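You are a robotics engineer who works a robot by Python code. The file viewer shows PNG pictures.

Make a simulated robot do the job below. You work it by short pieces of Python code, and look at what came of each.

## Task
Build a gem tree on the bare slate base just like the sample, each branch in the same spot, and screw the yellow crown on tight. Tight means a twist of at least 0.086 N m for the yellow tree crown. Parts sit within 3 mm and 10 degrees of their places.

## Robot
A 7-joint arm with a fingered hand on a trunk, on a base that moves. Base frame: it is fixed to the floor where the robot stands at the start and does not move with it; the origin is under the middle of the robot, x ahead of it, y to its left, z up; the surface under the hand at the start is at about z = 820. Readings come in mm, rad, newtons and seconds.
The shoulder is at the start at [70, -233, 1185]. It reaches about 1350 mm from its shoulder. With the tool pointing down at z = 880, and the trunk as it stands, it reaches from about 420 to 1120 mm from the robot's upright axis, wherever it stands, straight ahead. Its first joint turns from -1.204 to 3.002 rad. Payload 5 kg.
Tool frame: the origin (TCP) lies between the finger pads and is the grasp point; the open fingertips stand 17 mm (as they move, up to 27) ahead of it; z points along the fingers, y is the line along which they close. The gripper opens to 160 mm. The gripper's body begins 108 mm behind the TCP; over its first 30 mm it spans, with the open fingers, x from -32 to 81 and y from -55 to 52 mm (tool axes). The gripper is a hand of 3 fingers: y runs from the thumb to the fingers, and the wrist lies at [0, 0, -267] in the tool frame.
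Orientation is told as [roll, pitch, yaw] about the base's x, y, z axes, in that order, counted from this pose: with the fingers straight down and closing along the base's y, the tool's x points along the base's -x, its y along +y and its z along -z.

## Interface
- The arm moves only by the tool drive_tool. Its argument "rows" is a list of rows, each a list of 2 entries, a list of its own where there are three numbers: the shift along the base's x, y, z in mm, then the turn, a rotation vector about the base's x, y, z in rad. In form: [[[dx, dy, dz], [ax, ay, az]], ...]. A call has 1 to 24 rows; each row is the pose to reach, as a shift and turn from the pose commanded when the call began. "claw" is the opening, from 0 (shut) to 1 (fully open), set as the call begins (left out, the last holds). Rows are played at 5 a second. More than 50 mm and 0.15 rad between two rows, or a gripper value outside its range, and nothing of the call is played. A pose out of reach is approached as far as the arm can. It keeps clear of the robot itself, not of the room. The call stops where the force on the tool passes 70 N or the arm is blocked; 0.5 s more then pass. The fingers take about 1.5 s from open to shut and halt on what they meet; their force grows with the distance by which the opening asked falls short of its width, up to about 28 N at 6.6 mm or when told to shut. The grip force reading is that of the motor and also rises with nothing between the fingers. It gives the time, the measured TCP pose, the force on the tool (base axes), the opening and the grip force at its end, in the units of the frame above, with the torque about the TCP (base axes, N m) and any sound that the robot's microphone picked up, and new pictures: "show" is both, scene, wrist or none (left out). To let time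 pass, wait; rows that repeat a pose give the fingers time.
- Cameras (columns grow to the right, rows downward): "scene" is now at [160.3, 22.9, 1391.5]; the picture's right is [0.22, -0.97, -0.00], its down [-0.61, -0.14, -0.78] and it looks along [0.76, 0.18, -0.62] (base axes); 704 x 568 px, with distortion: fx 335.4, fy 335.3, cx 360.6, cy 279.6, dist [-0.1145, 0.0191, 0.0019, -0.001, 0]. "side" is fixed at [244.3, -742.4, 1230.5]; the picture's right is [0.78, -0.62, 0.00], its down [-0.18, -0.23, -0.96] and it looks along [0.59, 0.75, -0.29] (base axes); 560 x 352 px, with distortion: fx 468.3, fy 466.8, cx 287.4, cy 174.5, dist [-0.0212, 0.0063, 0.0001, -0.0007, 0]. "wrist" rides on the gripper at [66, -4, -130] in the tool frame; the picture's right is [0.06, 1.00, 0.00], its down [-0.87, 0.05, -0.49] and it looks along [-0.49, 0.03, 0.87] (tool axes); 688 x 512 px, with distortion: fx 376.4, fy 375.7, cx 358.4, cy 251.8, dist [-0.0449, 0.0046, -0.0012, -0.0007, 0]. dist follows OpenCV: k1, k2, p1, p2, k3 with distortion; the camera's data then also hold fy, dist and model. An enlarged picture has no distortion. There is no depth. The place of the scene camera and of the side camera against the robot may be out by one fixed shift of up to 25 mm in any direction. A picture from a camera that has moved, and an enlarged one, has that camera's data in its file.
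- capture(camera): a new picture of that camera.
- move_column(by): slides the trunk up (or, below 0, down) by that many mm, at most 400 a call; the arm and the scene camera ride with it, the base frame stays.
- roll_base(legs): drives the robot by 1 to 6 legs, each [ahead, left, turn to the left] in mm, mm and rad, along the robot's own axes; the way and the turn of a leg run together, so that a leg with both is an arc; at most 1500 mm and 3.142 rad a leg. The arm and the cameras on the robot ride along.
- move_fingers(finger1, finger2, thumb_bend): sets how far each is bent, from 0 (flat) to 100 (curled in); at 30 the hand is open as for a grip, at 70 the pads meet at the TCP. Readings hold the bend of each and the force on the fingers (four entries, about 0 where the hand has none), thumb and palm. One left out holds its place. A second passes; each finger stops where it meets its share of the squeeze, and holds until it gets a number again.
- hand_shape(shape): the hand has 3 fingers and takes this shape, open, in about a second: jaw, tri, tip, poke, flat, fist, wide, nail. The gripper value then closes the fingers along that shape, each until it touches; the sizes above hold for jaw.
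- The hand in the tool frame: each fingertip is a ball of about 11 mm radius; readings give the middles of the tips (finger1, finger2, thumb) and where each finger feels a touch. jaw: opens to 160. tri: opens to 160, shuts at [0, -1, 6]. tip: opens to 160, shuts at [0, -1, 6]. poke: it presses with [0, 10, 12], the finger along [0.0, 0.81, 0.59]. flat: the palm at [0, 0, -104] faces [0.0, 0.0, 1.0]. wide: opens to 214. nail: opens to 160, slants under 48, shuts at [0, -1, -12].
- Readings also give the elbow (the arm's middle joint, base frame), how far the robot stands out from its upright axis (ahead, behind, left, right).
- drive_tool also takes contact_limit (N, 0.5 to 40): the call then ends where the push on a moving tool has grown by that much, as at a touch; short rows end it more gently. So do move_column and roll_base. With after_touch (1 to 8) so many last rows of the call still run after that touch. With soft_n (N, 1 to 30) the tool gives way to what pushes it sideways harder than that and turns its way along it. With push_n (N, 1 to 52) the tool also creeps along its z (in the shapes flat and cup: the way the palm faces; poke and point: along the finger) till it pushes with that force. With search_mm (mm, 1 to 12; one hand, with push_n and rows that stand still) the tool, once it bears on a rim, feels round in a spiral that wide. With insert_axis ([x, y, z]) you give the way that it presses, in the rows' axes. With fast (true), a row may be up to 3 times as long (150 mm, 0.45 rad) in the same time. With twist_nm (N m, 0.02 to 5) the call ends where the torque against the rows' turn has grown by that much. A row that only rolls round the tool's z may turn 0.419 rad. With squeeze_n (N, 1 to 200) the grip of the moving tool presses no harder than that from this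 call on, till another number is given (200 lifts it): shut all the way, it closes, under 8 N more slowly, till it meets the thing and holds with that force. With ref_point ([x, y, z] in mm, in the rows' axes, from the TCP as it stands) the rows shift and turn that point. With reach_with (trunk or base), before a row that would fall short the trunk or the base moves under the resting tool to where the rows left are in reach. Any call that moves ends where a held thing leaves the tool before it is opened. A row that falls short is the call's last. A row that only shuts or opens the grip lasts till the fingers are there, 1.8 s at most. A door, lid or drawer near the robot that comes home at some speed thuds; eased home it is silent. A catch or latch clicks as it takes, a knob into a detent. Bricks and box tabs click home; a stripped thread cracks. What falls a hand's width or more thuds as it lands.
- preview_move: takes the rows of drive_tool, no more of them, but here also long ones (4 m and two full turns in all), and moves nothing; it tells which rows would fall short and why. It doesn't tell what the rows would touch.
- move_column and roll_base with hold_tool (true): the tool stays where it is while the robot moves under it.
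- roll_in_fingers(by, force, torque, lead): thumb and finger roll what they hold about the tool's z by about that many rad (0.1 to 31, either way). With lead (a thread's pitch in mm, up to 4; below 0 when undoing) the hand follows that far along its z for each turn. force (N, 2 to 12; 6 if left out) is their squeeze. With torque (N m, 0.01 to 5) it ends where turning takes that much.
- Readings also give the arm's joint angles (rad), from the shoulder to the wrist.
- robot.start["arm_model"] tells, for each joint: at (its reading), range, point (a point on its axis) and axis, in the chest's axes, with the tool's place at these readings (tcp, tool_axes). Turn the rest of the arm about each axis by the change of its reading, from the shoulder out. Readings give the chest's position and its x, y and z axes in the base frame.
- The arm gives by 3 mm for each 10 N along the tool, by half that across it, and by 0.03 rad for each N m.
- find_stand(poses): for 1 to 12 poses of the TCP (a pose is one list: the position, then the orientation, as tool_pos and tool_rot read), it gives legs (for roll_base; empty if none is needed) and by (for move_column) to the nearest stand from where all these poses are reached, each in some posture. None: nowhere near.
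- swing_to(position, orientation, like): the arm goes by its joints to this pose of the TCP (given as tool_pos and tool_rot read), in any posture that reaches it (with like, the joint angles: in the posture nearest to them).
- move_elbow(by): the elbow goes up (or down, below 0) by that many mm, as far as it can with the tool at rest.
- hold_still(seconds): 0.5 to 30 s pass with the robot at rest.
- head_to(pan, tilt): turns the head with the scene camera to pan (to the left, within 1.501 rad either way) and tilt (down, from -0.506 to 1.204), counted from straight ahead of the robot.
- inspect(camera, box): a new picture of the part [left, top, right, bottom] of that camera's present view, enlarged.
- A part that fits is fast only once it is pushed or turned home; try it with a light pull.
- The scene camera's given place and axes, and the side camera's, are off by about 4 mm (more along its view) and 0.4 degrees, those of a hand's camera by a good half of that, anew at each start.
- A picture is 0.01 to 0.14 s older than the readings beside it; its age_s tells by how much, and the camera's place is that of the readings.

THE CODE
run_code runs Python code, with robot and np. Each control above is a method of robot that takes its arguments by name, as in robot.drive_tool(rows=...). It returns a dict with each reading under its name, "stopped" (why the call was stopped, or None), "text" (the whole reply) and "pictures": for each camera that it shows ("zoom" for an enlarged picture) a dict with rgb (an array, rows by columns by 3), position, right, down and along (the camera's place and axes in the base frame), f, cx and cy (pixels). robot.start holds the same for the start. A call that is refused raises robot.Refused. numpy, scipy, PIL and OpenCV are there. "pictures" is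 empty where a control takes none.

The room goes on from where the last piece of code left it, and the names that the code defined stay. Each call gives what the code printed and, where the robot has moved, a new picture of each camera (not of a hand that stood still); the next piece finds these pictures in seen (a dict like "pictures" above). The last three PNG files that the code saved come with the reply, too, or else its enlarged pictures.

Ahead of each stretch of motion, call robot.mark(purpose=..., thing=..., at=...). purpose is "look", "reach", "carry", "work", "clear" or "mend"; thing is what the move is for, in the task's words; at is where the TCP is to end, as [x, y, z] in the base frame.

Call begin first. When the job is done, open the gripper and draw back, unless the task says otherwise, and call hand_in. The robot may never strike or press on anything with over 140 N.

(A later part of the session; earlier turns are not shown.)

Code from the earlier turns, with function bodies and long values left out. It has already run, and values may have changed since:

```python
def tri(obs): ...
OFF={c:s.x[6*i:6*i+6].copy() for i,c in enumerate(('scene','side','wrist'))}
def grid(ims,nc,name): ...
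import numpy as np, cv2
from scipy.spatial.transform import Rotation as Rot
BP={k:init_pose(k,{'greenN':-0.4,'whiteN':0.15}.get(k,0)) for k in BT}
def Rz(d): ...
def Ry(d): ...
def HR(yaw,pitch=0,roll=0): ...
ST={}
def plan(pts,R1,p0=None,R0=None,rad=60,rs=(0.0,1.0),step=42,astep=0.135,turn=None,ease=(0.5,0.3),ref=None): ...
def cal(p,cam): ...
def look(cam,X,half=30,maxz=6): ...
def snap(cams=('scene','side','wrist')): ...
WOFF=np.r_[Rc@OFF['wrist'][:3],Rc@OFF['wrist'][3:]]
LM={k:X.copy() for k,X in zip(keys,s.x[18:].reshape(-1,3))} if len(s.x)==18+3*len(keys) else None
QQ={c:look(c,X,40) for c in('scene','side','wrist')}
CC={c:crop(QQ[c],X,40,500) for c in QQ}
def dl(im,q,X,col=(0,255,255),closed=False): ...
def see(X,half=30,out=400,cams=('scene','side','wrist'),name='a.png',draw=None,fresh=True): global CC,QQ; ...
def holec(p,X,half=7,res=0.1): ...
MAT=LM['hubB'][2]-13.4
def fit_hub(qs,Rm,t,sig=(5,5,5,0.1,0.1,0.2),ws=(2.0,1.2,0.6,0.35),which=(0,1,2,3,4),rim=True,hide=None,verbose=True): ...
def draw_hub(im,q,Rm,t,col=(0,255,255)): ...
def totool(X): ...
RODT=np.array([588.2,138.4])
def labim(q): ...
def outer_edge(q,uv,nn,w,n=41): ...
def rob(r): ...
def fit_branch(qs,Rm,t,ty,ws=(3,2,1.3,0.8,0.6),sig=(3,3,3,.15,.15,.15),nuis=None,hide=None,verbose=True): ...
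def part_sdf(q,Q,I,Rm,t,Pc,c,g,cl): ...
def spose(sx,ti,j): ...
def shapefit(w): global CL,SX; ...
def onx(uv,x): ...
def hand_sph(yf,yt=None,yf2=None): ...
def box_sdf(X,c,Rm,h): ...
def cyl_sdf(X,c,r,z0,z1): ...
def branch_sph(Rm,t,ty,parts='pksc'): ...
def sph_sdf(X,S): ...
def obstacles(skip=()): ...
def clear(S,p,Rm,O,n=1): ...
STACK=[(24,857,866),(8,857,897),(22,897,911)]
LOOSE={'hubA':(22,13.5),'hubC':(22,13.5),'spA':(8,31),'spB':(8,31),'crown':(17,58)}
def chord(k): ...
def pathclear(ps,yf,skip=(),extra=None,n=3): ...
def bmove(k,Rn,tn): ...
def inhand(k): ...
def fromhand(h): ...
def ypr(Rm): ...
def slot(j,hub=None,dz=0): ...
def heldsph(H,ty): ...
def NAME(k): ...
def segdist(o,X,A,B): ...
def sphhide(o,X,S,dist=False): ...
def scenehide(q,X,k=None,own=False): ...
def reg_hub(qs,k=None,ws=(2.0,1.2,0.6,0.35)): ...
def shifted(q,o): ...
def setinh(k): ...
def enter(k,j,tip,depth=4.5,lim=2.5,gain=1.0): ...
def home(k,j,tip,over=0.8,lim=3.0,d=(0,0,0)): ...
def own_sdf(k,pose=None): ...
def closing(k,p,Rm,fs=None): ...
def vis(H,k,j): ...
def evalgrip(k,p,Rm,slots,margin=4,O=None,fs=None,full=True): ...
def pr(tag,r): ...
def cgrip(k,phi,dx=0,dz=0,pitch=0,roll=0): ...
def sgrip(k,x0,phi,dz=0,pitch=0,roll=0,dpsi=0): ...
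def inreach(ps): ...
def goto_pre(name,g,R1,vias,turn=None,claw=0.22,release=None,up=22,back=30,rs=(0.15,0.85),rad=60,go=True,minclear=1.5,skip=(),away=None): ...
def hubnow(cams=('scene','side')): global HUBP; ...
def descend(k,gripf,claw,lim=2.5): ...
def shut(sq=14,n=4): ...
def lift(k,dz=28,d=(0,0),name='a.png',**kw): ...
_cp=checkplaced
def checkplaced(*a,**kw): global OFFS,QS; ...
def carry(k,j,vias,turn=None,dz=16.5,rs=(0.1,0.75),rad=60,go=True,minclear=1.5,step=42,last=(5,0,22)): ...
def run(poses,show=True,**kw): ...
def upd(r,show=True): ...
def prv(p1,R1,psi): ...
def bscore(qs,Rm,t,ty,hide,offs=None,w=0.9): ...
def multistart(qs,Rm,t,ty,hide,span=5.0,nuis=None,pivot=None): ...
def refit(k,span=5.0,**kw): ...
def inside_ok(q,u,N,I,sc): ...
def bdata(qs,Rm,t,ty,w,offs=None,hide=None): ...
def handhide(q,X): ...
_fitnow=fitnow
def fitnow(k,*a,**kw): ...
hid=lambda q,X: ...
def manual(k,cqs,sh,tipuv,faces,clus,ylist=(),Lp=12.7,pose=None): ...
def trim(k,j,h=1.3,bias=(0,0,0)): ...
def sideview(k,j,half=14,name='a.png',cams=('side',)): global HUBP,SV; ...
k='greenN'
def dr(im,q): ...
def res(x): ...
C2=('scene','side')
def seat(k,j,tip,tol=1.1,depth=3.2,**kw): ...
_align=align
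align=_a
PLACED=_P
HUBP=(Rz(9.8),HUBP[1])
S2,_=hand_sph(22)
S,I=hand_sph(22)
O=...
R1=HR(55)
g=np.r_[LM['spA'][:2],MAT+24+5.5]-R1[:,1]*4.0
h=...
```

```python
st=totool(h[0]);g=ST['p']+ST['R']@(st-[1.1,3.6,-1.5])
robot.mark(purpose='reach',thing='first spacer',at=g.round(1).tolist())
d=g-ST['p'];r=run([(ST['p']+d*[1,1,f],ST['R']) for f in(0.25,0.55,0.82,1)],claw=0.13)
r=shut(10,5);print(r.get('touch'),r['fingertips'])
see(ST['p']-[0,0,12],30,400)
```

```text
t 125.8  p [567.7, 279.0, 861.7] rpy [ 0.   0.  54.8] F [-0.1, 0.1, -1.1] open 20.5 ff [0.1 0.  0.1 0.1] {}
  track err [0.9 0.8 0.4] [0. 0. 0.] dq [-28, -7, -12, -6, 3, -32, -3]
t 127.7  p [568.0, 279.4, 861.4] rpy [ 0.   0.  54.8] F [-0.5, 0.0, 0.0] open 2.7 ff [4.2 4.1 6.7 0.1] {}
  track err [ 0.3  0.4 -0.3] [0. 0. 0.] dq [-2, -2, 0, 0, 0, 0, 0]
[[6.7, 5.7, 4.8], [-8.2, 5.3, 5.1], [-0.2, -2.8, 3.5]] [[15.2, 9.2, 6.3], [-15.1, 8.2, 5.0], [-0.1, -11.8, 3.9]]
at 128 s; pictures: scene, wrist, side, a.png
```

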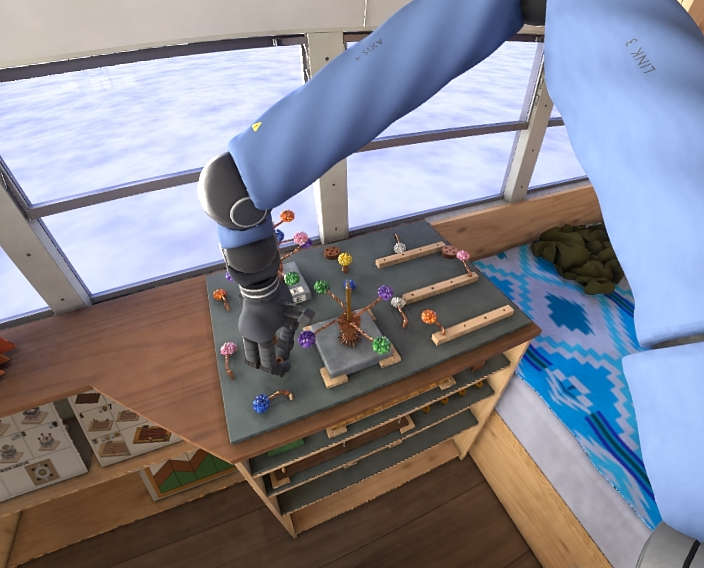

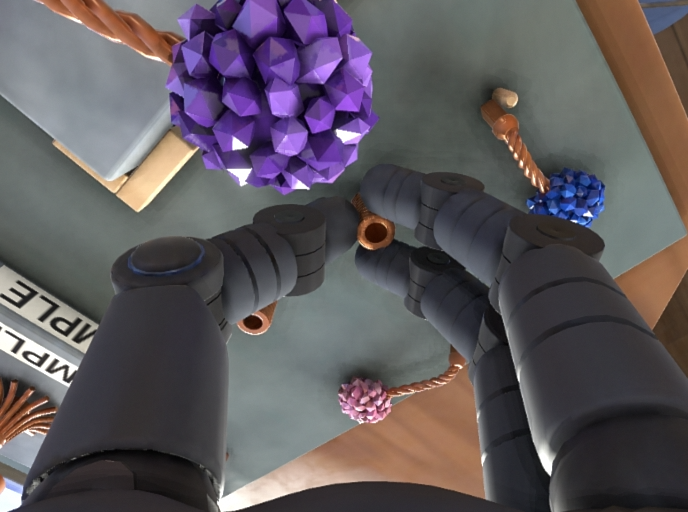

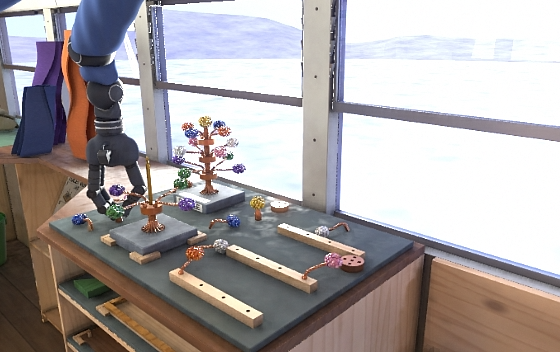

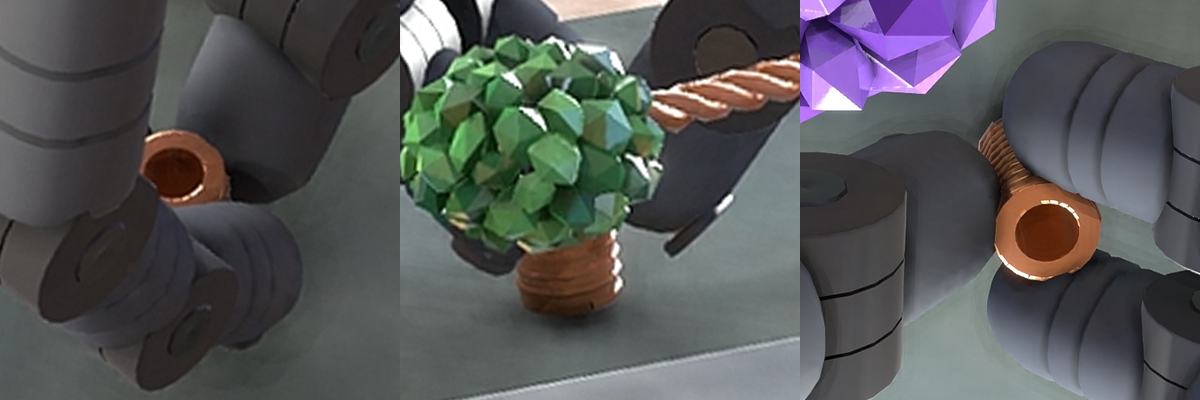

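```python
R1=ST['R'];tgt=np.r_[588.2,137.9,1011.2+10+30]-R1@[1,3,0]
ps=plan([ST['p']+[0,4,135],[582,175,1072],tgt+[0,0,14],tgt],R1,rad=60,step=40,ease=(0.25,0.25))
d=pathclear(ps,12,skip=('spA',),extra=np.array([[1,3,z,8] for z in(5,14,23)],float),n=4)
robot.mark(purpose='carry',thing='first spacer',at=[tgt[0],tgt[1],945.])
if d>1.5 and inreach(ps):
    r=run(ps);see(np.r_[588.2,137.9,1028],30,500)
```

```text
clear [((8.9, 9), 'rod'), ((24.7, 0), 'blueL'), ((26.6, 2), 'purpleR'), ((33.2, 0), 'spB')]
t 130.1  p [590.5, 137.4, 1050.8] rpy [ 0.1  0.  54.8] F [0.0, -0.7, -0.4] open 2.7 ff [4.2 4.2 6.7 0. ] {}
  track err [-0.7  0.4 -0.4] [0.03 0.05 0.  ] dq [309, 297, -2, 27, -138, 318, -265]
at 130 s; pictures: scene, wrist, side, a.png
```

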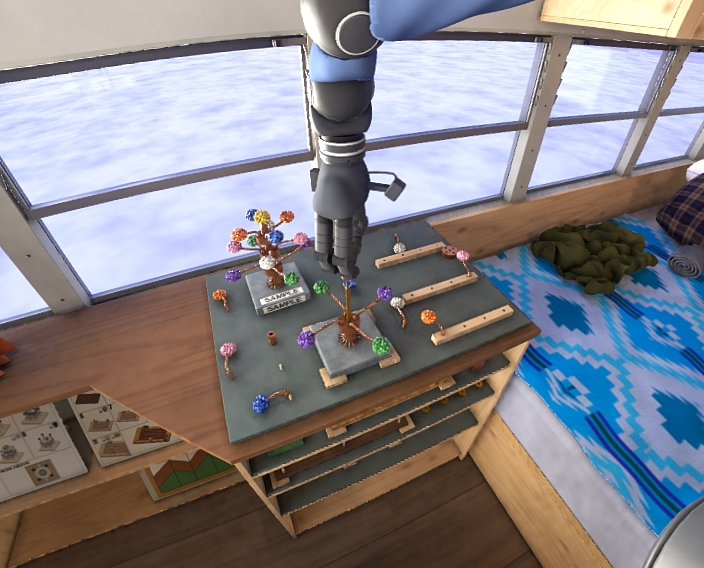

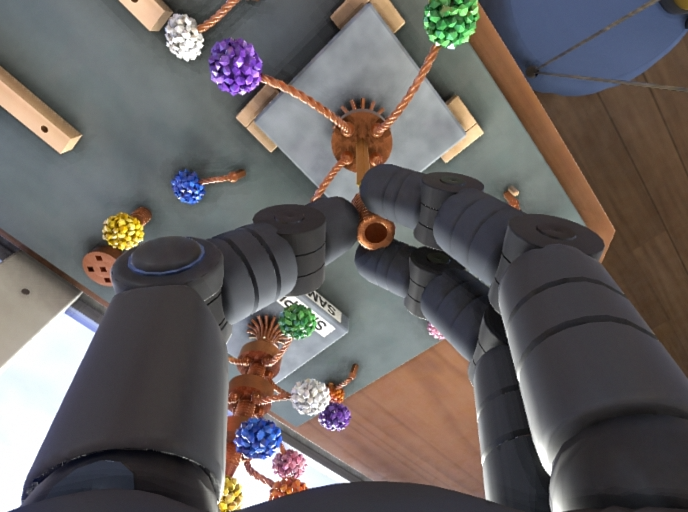

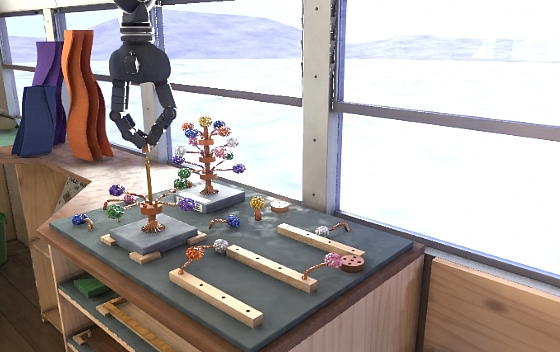

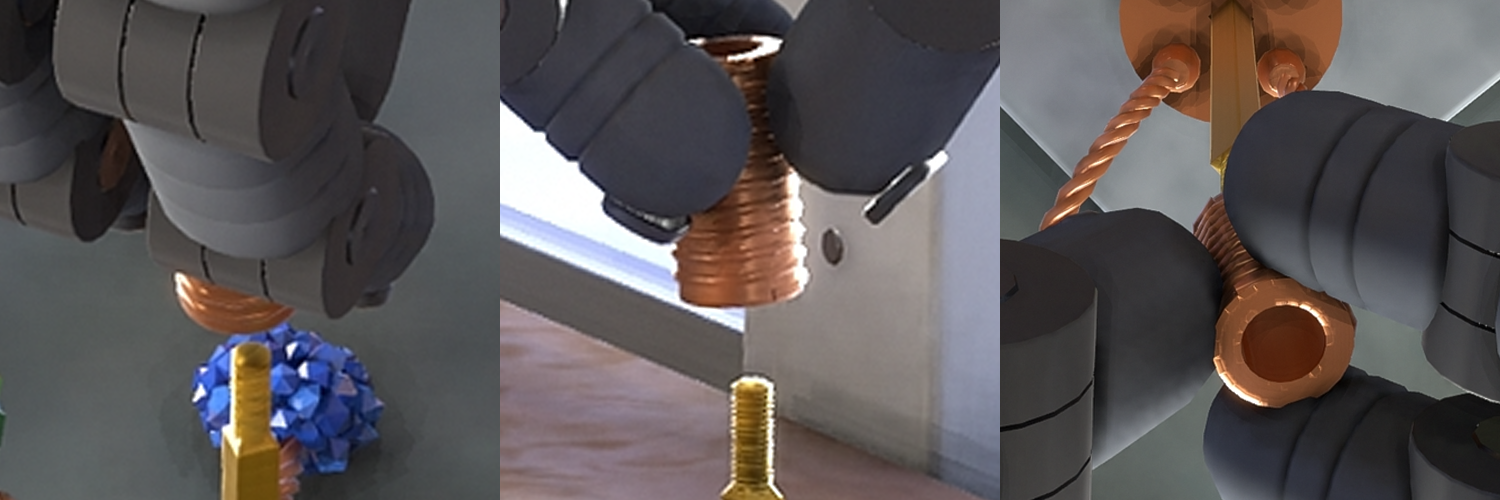

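```python
Xb,e1=tri([(CC['scene'],(238,291)),(CC['side'],(243,294))]);Xt,e2=tri([(CC['side'],(219,47)),(CC['wrist'],(284,343))]);Xr,e3=tri([(CC['scene'],(251,352)),(CC['side'],(252,380))])
ax=(Xt-Xb)/np.linalg.norm(Xt-Xb);print(Xb,e1,Xt,e2,Xr,e3,ax,np.linalg.norm(Xt-Xb))
dR=Rot.from_rotvec(np.cross(ax,[0,0,1])).as_matrix()
R1=dR@ST['R'];p1=np.r_[Xr[:2],Xr[2]+3.5]+dR@(ST['p']-Xb);print(p1-ST['p'])
dz=ST['p'][2]-p1[2];Rh=Rot.from_rotvec(np.cross(ax,[0,0,1])*0.6).as_matrix()@ST['R']
r=run([(ST['p']+(p1-ST['p'])*[0.6,0.6,0.1],Rh),(p1+[0,0,dz*0.65],R1),(p1+[0,0,dz*0.25],R1),(p1,R1)])
see(np.r_[588.2,137.9,1024],30,500,draw=lambda im,q:dl(im,q,np.array([Xr+[0,0,40],Xr-[0,0,10]]),(255,0,0)))
```

```text
[ 587.84   139.389 1022.106] [0.134 0.134] [ 585.367  139.686 1052.68 ] [0.358 0.358] [ 588.275  137.717 1011.699] [0.257 0.257] [-0.081  0.01   0.997] 30.675602447067842
[ 2.736 -1.949 -7.235]
t 131.3  p [594.5, 135.1, 1043.3] rpy [ 4.1  2.2 54.9] F [0.8, -0.5, -0.4] open 2.7 ff [4.3 4.3 6.6 0. ] {}
  track err [ 1.3 -0.4 -0.3] [-0.04 -0.01  0.04] dq [-31, -4, -14, -49, -9, 66, -48]
at 131 s; pictures: scene, wrist, side, a.png
```

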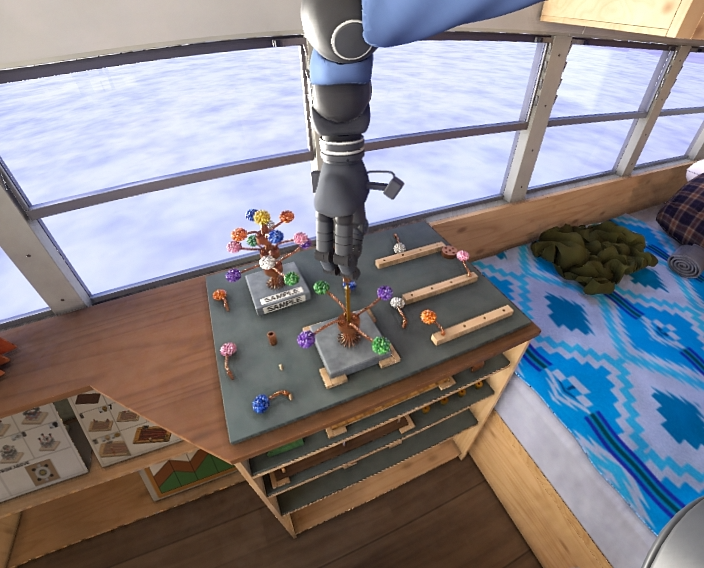

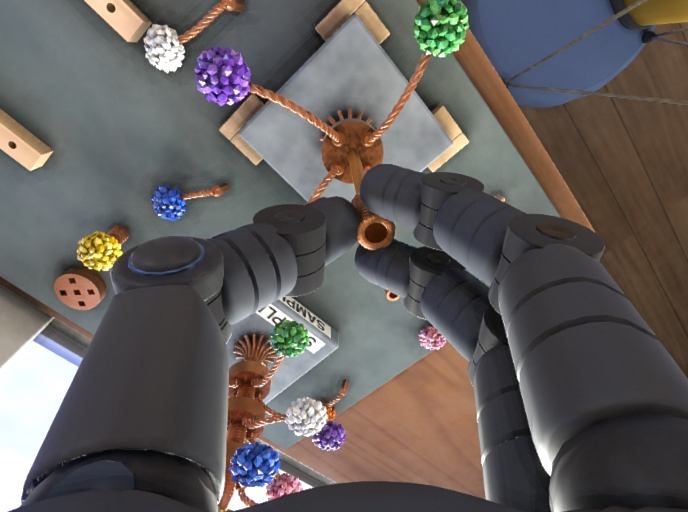

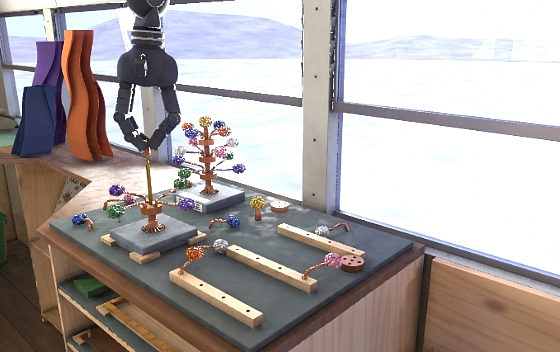

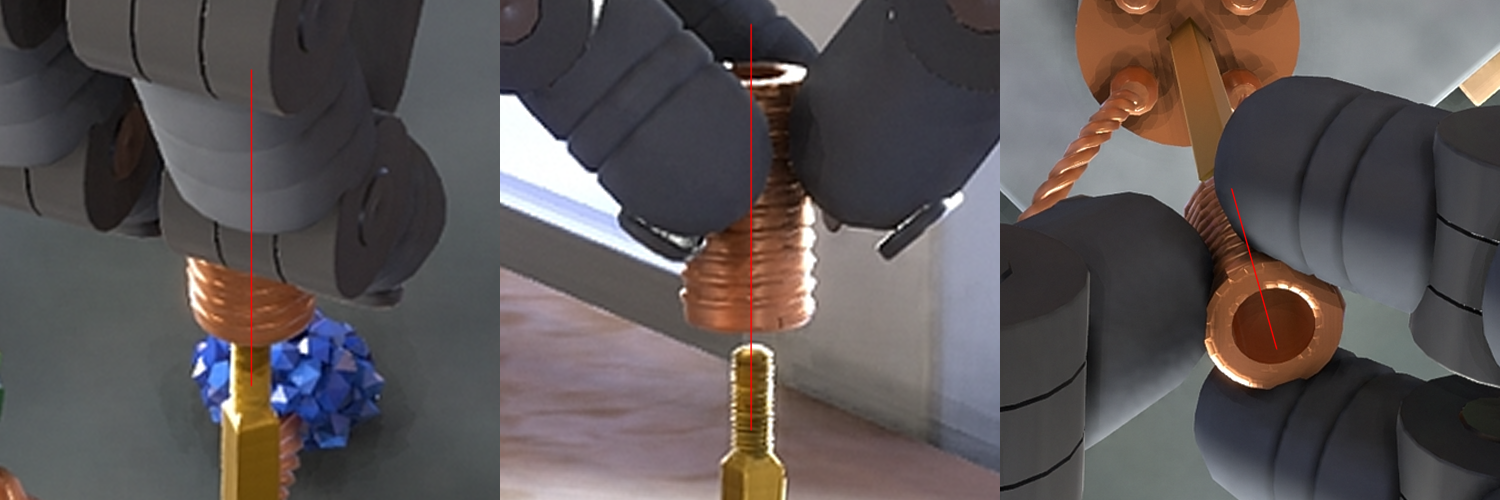

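```python
import inspect as _insp
print(ST['p'],ST['fingertips'],ST['opening'])
S,I=hand_sph(ST['fingertips'][0][1]);O=obstacles(('spA',))
for z in (960,950,947,945,943,941):
    p=ST['p'].copy();p[2]=z
    print(z,clear(S,p,ST['R'],O,3),clear(hand_sph(28)[0],p,ST['R'],O,3))
see([588.2,137.9,1020],half=40,out=500)
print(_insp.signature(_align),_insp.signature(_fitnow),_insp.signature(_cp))
```

```text
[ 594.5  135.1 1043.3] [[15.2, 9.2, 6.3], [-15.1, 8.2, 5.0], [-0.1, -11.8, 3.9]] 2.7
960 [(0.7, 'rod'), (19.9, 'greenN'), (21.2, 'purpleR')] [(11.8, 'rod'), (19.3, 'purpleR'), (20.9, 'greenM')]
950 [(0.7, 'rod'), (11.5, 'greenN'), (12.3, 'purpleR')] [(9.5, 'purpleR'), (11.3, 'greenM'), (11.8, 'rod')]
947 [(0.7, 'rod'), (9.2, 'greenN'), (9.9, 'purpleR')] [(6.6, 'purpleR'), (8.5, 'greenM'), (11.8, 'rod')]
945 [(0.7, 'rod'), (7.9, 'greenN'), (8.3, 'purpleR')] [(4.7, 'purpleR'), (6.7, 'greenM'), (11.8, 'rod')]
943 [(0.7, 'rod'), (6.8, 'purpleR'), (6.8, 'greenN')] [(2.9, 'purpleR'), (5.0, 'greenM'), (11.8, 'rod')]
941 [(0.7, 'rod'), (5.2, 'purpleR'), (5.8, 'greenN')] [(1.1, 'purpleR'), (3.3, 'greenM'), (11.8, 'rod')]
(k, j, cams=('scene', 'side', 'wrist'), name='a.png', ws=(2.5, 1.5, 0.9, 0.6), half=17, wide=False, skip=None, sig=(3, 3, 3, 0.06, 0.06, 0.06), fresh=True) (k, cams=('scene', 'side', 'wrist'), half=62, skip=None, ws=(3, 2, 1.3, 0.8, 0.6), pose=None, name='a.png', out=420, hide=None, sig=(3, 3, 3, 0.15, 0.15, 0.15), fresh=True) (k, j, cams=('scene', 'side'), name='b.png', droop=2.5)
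at 131 s; pictures: a.png
```

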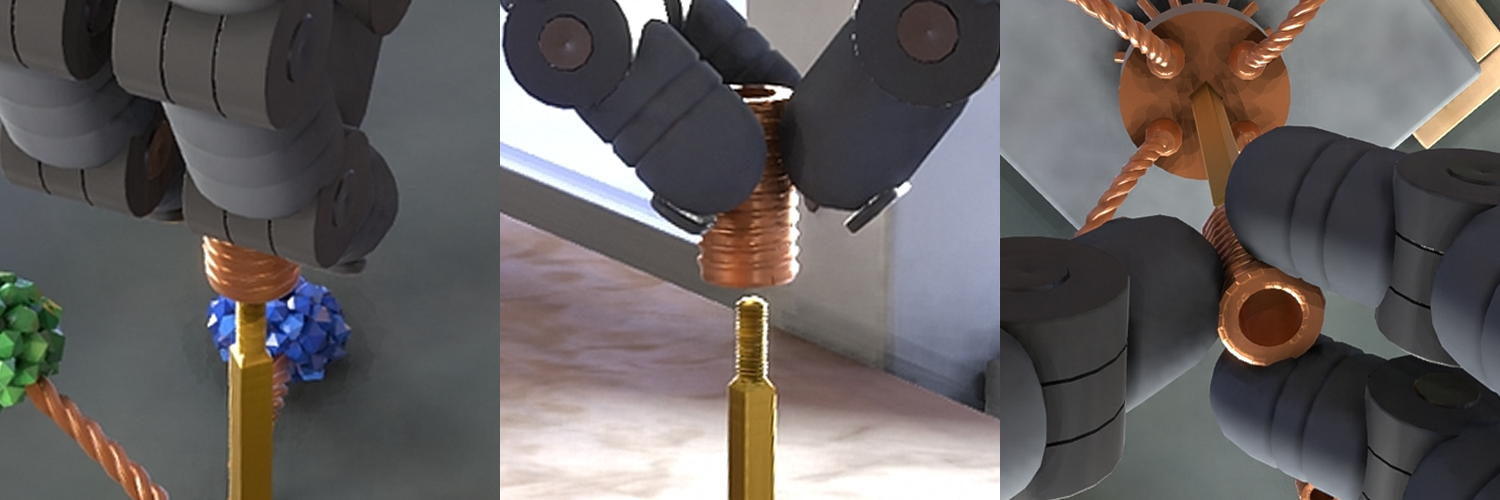

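```python
p0=ST['p'].copy();R0=ST['R'].copy()
robot.mark(purpose='carry',thing='spacer',at=[594.7,135.3,942.0])
zs=[1040,1036,1031,1026,1021,1016,1008,996,984,972,960,951,945,942]
ps=[(np.array([p0[0]+0.2*(p0[2]-z)/100,p0[1]+0.2*(p0[2]-z)/100,z]),R0) for z in zs]
r=run(ps,contact_limit=3.5)
see([588.2,137.9,930],half=45,out=500)
```

```text
t 135.8  p [594.0, 135.7, 943.0] rpy [ 4.1  2.2 54.9] F [0.0, 0.5, 1.0] open 2.7 ff [4.6 4.5 6.5 0. ] {}
  track err [-0.7  0.4  1. ] [0. 0. 0.] dq [-135, -14, -47, 35, 63, -176, 35]
at 136 s; pictures: scene, wrist, side, a.png
```

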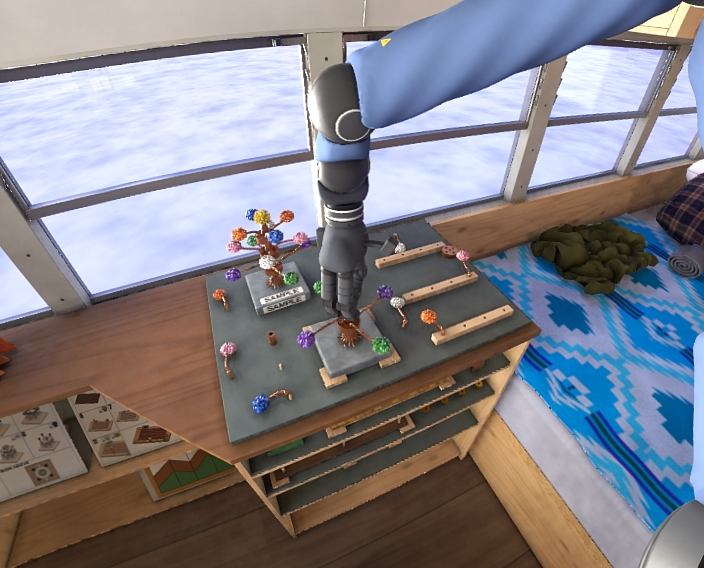

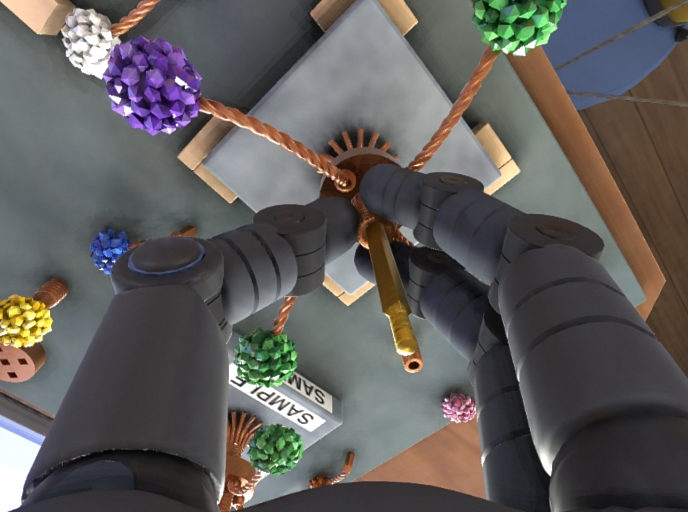

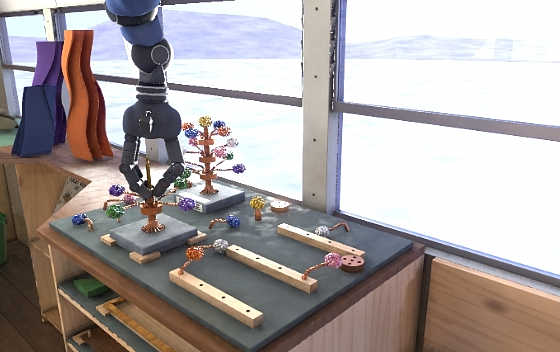

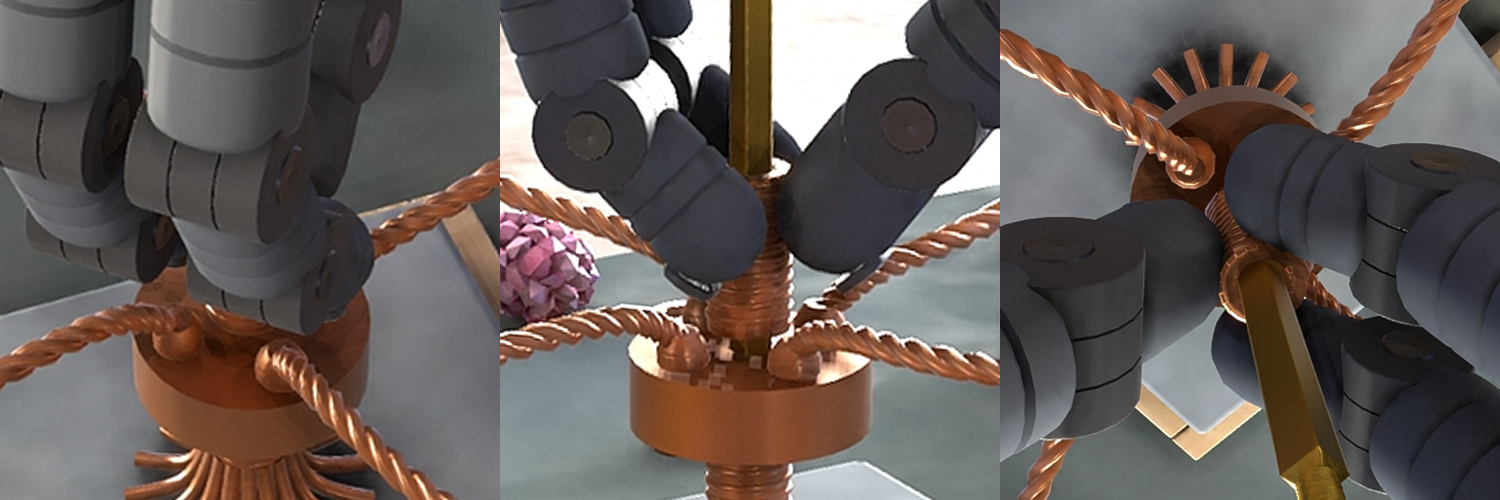

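```python
print({k:np.round(v,1) for k,v in LM.items()})
LOOSE.pop('spA',None);STACK.append((8,911,942))
g=np.array([902.2,117.6,850.3]);O=obstacles(('hubA',))
for psi in (-30,-15,0,13,30,45,60,75,90,103,120):
    R=HR(psi);p=g-R@[1,1.9,0]
    print(psi,[clear(hand_sph(y)[0],p,R,O,2) for y in (39,)])
see([902.2,117.6,845.4],half=40,out=450,cams=('scene','side'))
```

```text
{'r2h1': array([684. , -34.6, 847.3]), 'r2h2': array([693.5, -89.9, 847.2]), 'r2h3': array([ 702.9, -145.4,  847.2]), 'r1h2': array([ 565.2, -111.9,  847.3]), 'r1h3': array([ 574.6, -167.3,  847.3]), 'r1h4': array([ 584.1, -222.6,  847.2]), 'r3h2': array([836.6, -65.5, 847.3]), 'r3h3': array([ 846. , -120.8,  847.3]), 'r3h4': array([ 855.5, -176.2,  847.2]), 'spA': array([564. , 280.4, 862.8]), 'spB': array([632.6, 292.3, 862.8]), 'root': array([751.6,  13.4, 871.4]), 'hubA': array([902.6, 117.6, 845.3]), 'hubB': array([ 929.3, -178.2,  845.2]), 'hubC': array([ 827. , -201.1,  845.2]), 'b1': array([987.2,  89. , 859.5]), 'b2': array([987.5,  89. , 999.8]), 'b3': array([ 987.6,   89. , 1150.2]), 'lTL': array([744.6, 315.2, 856.3]), 'lBL': array([728.6, 310.5, 855.8]), 'lTR': array([766.2, 215.6, 858.4]), 'fTL': array([719.7, 308.1, 855.1]), 'fTR': array([740.7, 210. , 853.7]), 'crown': array([823.4,  96.6, 873.2]), 'scrown': array([ 793.8,  272.7, 1041.3]), 'thd': array([ 635.1,  159.4, 1122.3]), 'thb': array([ 633.3,  176.3, 1160.9]), 'rodtip': array([ 588.5,  137.9, 1011.1]), 'rodfoot': array([588. , 137.9, 857.2]), 'tip1_0': array([712.3,  38. , 907. ]), 'tip1_1': array([738.8,  42.4, 920.3]), 'tip1_2': array([735.2, -21.1, 914.5])}
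-30 [[(10.2, 'wall'), (26.4, 'crown')]]
-15 [[(21.7, 'wall'), (41.5, 'sample')]]
0 [[(21.1, 'wall'), (29.3, 'sample')]]
13 [[(20.4, 'sample'), (20.7, 'wall')]]
30 [[(15.4, 'sample'), (20.2, 'wall')]]
45 [[(18.1, 'wall'), (18.7, 'sample')]]
60 [[(4.4, 'wall'), (13.8, 'crown')]]
75 [[(-5.4, 'wall'), (-2.7, 'crown')]]
90 [[(-13.0, 'crown'), (-10.8, 'wall')]]
103 [[(-11.4, 'wall'), (-9.2, 'crown')]]
120 [[(-13.6, 'crown'), (-6.8, 'wall')]]
at 136 s; pictures: a.png
```

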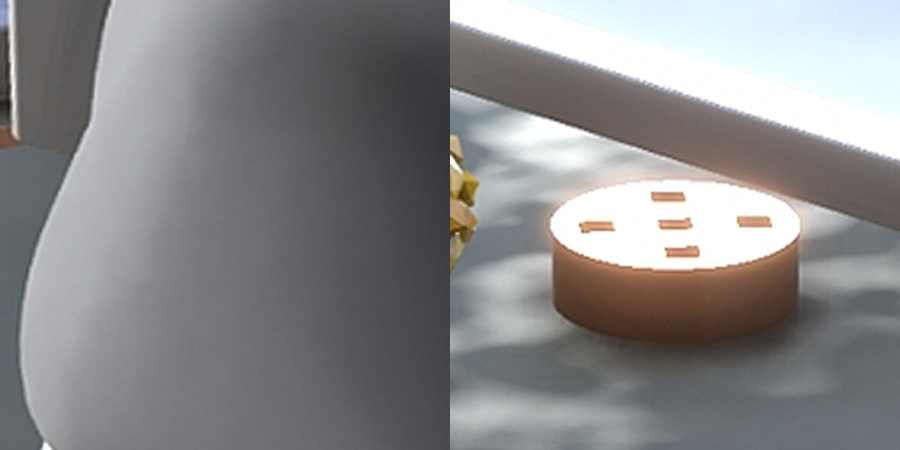

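```python
p0=ST['p'].copy();R0=ST['R'].copy()
g=np.array([902.4,117.6,850.3]);R1=HR(13);pg=g-R1@[1,1.9,0];pre=pg+[0,0,34]
up=np.array([p0[0],p0[1],1048.])
# second stretch, planned from the top of the rise
ps2=plan([up+[20,-2,14],[760,112,1030],[pre[0]-6,pre[1]-4,960],pre],R1,p0=up,R0=R0,rad=70,rs=(0.1,0.7))
sv=(ST['p'],ST['R']);ST['p']=up
d=pathclear(ps2,39,skip=('hubA',),n=5);ST['p']=sv[0]
print(len(ps2),[p.round().tolist() for p,_ in ps2])
```

```text
clear [((11.1, 9), 'sample'), ((20.5, 11), 'wall'), ((28.3, 1), 'rod'), ((49.7, 11), 'sslab'), ((50.2, 10), 'crown')]
12 [[613.0, 134.0, 1056.0], [651.0, 128.0, 1053.0], [689.0, 123.0, 1046.0], [722.0, 118.0, 1037.0], [752.0, 115.0, 1028.0], [783.0, 113.0, 1016.0], [817.0, 112.0, 1001.0], [851.0, 112.0, 983.0], [881.0, 113.0, 958.0], [899.0, 114.0, 924.0], [903.0, 115.0, 897.0], [904.0, 116.0, 884.0]]
at 136 s; pictures: none, as the robot has not moved
```

```python
robot.mark(purpose='clear',thing='spacer',at=up.round(1).tolist())
r=run([(p0,R0),(p0,R0)]+[(np.array([p0[0],p0[1],z]),R0) for z in (950,972,1005,1032,1048)],claw=0.14)
ps2=plan([ST['p']+[20,-4,14],[760,98,1030],[pre[0]-6,pre[1]-12,960],pre],R1,rad=70,rs=(0.1,0.7))
d=pathclear(ps2,39,skip=('hubA',),n=5);ok=inreach(ps2)
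if ok and d>8:
    robot.mark(purpose='reach',thing='second hub',at=pg.round(1).tolist())
    r=run(ps2,claw=0.35)
see([902.2,117.6,845.4],half=40,out=450)
q1=look('side',[588.2,137.9,925],45);q2=look('scene',[588.2,137.9,925],45)
grid([q1['rgb'],q2['rgb']],2,'b.png')
```

```text
t 138.3  p [593.9, 134.5, 1047.7] rpy [ 4.1  2.1 54.8] F [0.1, 0.5, -0.2] open 22.9 ff [0.1 0.1 0.  0. ] {}
  track err [-0.1 -1.2 -0.3] [ 0.06 -0.11 -0.06] dq [145, 14, 47, -37, -61, 185, -36]
clear [((12.5, 11), 'sample'), ((20.5, 11), 'wall'), ((28.1, 1), 'rod'), ((48.7, 10), 'crown'), ((49.7, 11), 'sslab')]
t 141.2  p [902.1, 117.5, 882.7] rpy [ 0.1  0.1 12.9] F [-0.5, -0.7, -0.4] open 56.0 ff [0.1 0.1 0.  0. ] {}
  track err [-1.7  1.5 -1.6] [ 0.04  0.07 -0.05] dq [-410, -195, -91, -728, -28, -159, 241]
at 141 s; pictures: scene, wrist, side, a.png, b.png
```

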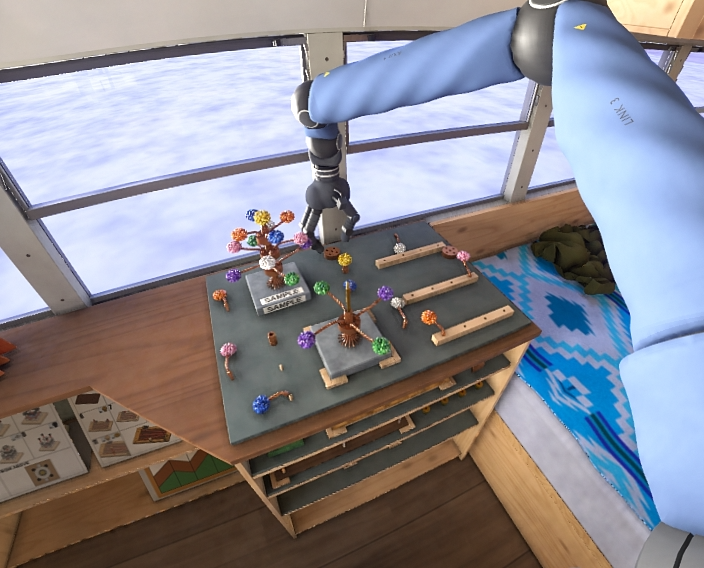

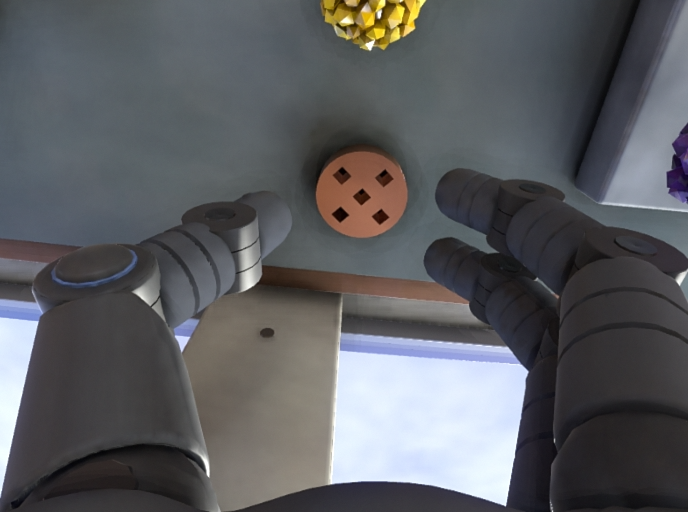

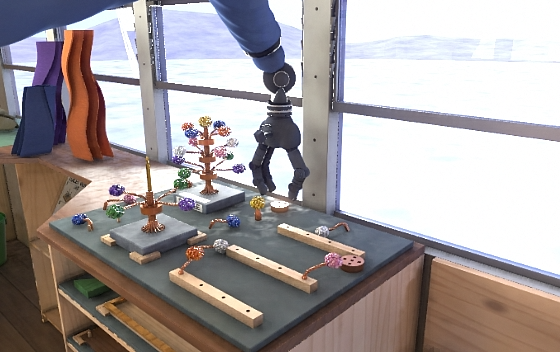

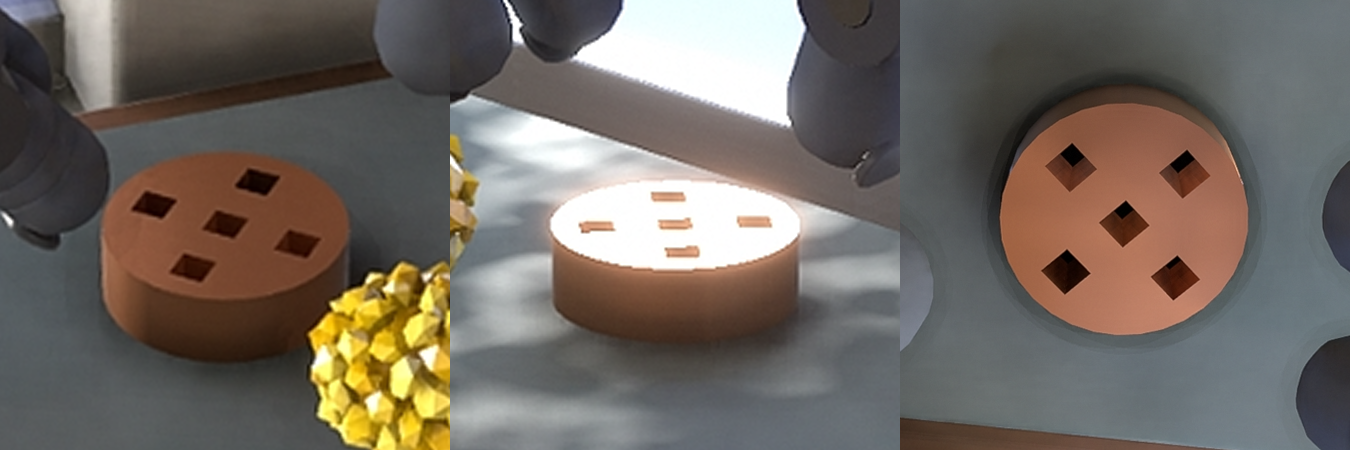

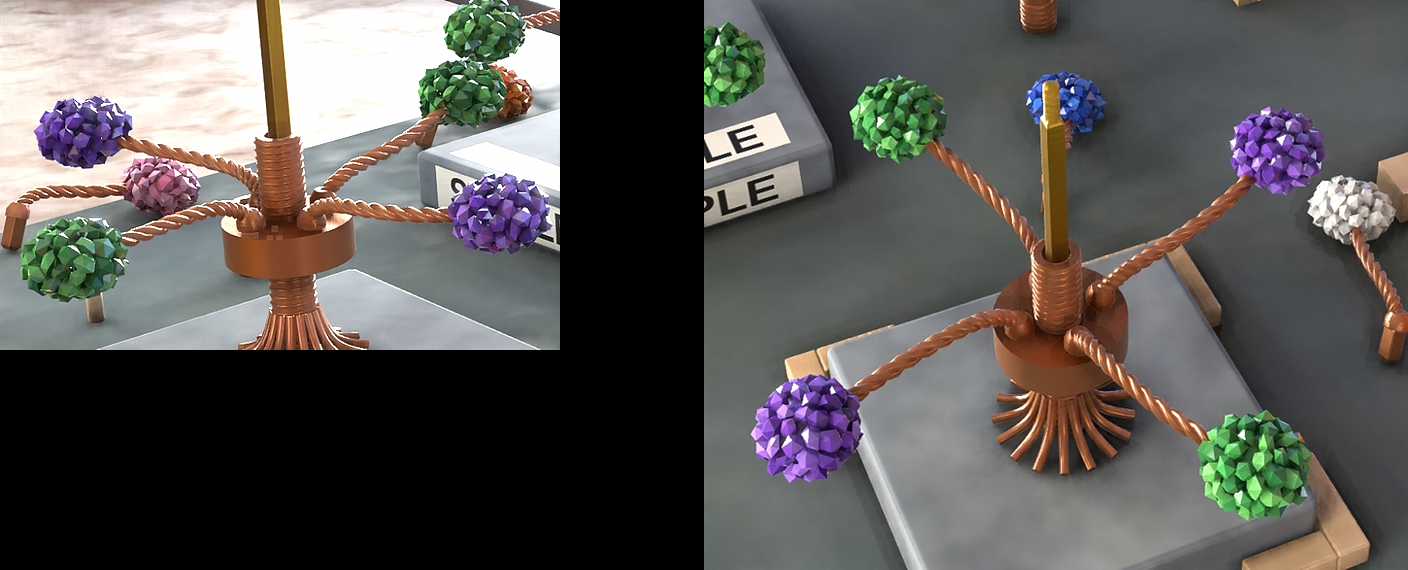

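```python
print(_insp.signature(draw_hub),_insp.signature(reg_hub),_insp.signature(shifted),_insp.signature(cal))
print(type(QQ),type(CC),len(QQ))
qq=list(QQ.values()) if isinstance(QQ,dict) else list(QQ)
for sel in ([2],[0],[0,1,2]):
    o=fit_hub([qq[i] for i in sel],Rz(58),np.array([902.2,117.6,845.4]),sig=(5,5,0.3,0.005,0.005,0.2))
    print(sel,ypr(o[0]),o[1],len(o))
print(OFF,WOFF)
```

```text
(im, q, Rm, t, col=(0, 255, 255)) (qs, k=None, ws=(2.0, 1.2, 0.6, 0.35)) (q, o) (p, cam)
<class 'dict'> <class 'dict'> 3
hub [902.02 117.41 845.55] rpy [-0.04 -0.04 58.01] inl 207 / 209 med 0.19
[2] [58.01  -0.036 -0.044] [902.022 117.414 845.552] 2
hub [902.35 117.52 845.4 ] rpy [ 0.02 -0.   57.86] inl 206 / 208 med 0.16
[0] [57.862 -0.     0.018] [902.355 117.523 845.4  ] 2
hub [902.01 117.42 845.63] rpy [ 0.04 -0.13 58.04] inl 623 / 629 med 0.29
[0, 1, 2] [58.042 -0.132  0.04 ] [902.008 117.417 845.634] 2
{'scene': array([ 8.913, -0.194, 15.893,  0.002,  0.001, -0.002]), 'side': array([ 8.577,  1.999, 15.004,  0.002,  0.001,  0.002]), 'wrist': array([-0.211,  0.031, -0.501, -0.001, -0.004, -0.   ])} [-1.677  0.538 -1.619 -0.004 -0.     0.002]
at 141 s; pictures: none, as the robot has not moved
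```

```python
g=np.array([902.05,117.42,850.5]);R1=HR(13);pg=g-R1@[1,1.9,0]
robot.mark(purpose='reach',thing='second hub',at=pg.round(1).tolist())
r=run([(np.array([pg[0],pg[1],z]),R1) for z in (876,866,858,853,850.5)],contact_limit=2.5)
see([902.2,117.6,845.4],half=45,out=450)
print(totool(np.array([902.05,117.42,845.4])))
```

```text
t 142.9  p [905.4, 115.0, 852.3] rpy [ 0.1  0.1 12.9] F [0.1, 0.6, -0.9] open 56.0 ff [0.  0.  0.1 0.1] {}
  track err [ 1.9 -0.8  1.8] [ 0.04  0.07 -0.05] dq [-38, 1, -2, -9, 19, -31, -2]
[2.716 3.102 6.906]
at 143 s; pictures: scene, wrist, side, a.png
```

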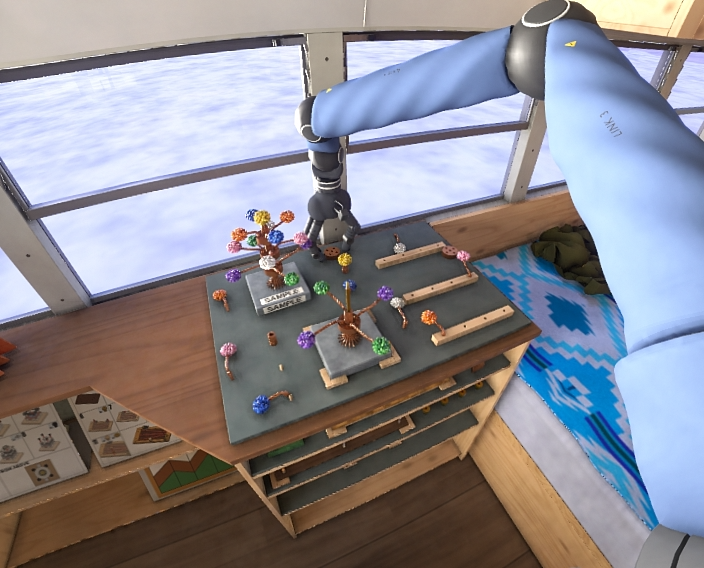

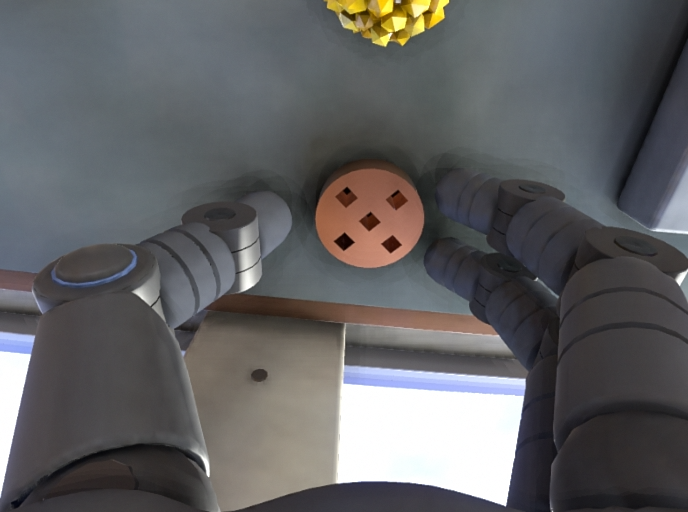

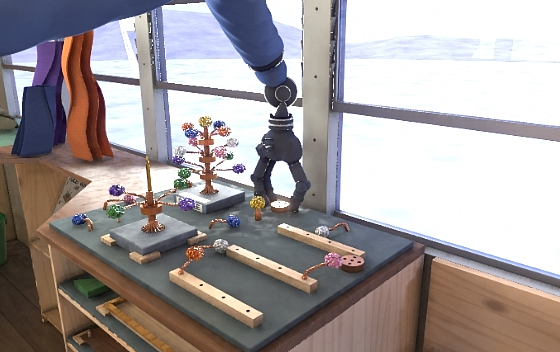

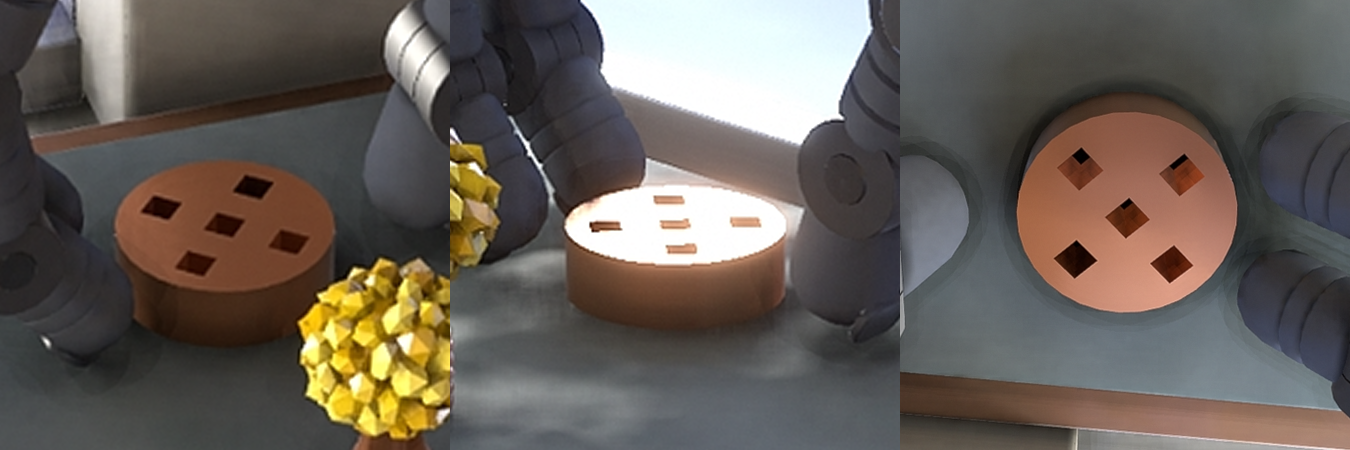

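```python
print(QQ.keys())
o=fit_hub([QQ['wrist']],Rz(58),np.array([902.2,117.6,845.4]),sig=(5,5,5,0.005,0.005,0.2))
print(totool(o[1]),ST['fingertips'])
```

```text
dict_keys(['scene', 'side', 'wrist'])
hub [900.86 117.71 844.98] rpy [-0.01  0.02 57.98] inl 202 / 203 med 0.18
[3.808 3.656 7.33 ] [[14.5, 38.1, 5.9], [-14.9, 38.1, 5.4], [0.0, -39.7, 5.1]]
at 143 s; pictures: none, as the robot has not moved
```

```python
h=totool(o[1]);d=ST['R']@(h-np.array([0.8,1.5,4.4]));print(d)
p0=ST['p'].copy();R0=ST['R'].copy()
r=run([(p0+d*[0.8,0.8,0.3],R0),(p0+d*[1,1,0.7],R0),(p0+d,R0)],contact_limit=2.5)
snap();q=look('wrist',o[1],30);o=fit_hub([q],Rz(58),o[1],sig=(5,5,5,0.005,0.005,0.2));h=totool(o[1]);print(h)
if h[2]<5.6 and abs(h[0]-0.8)<2.5:
    shut(10)
    see(o[1],half=45,out=450)
    o=fit_hub([QQ['wrist']],o[0],o[1],sig=(5,5,5,0.1,0.1,0.2));print(totool(o[1]),ST['fingertips'])
```

```text
[-3.418  1.429 -2.925]
t 144.2 stopped in row 3: the force on the tool changed by as much a p [901.3, 117.0, 849.9] rpy [ 0.1 -0.1 12.9] F [-0.5, 1.0, 0.1] open 56.0 ff [0.1 0.  0.  0. ] {}
  track err [-0.7  0.6  0.5] [ 0.03 -0.11 -0.  ] dq [-2, 4, 4, 11, 0, -7, 7]
hub [902.32 117.67 845.89] rpy [ 0.04 -0.01 57.92] inl 194 / 195 med 0.27
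[-1.144  0.422  4.011]
t 146.2  p [901.4, 117.5, 849.8] rpy [ 0.1 -0.1 12.9] F [0.5, -0.6, 0.2] open 36.7 ff [3.6 3.8 8.2 0. ] {}
  track err [ 0.1  0.5 -0.1] [0. 0. 0.] dq [0, 0, 0, 2, 0, 0, 2]
hub [901.29 118.5  844.75] rpy [-0.13  0.14 58.19] inl 187 / 188 med 0.17
[-0.11   1.     5.049] [[14.8, 27.9, 6.2], [-14.7, 29.0, 6.7], [0.2, -29.3, 5.5]]
at 146 s; pictures: scene, wrist, side, a.png
```

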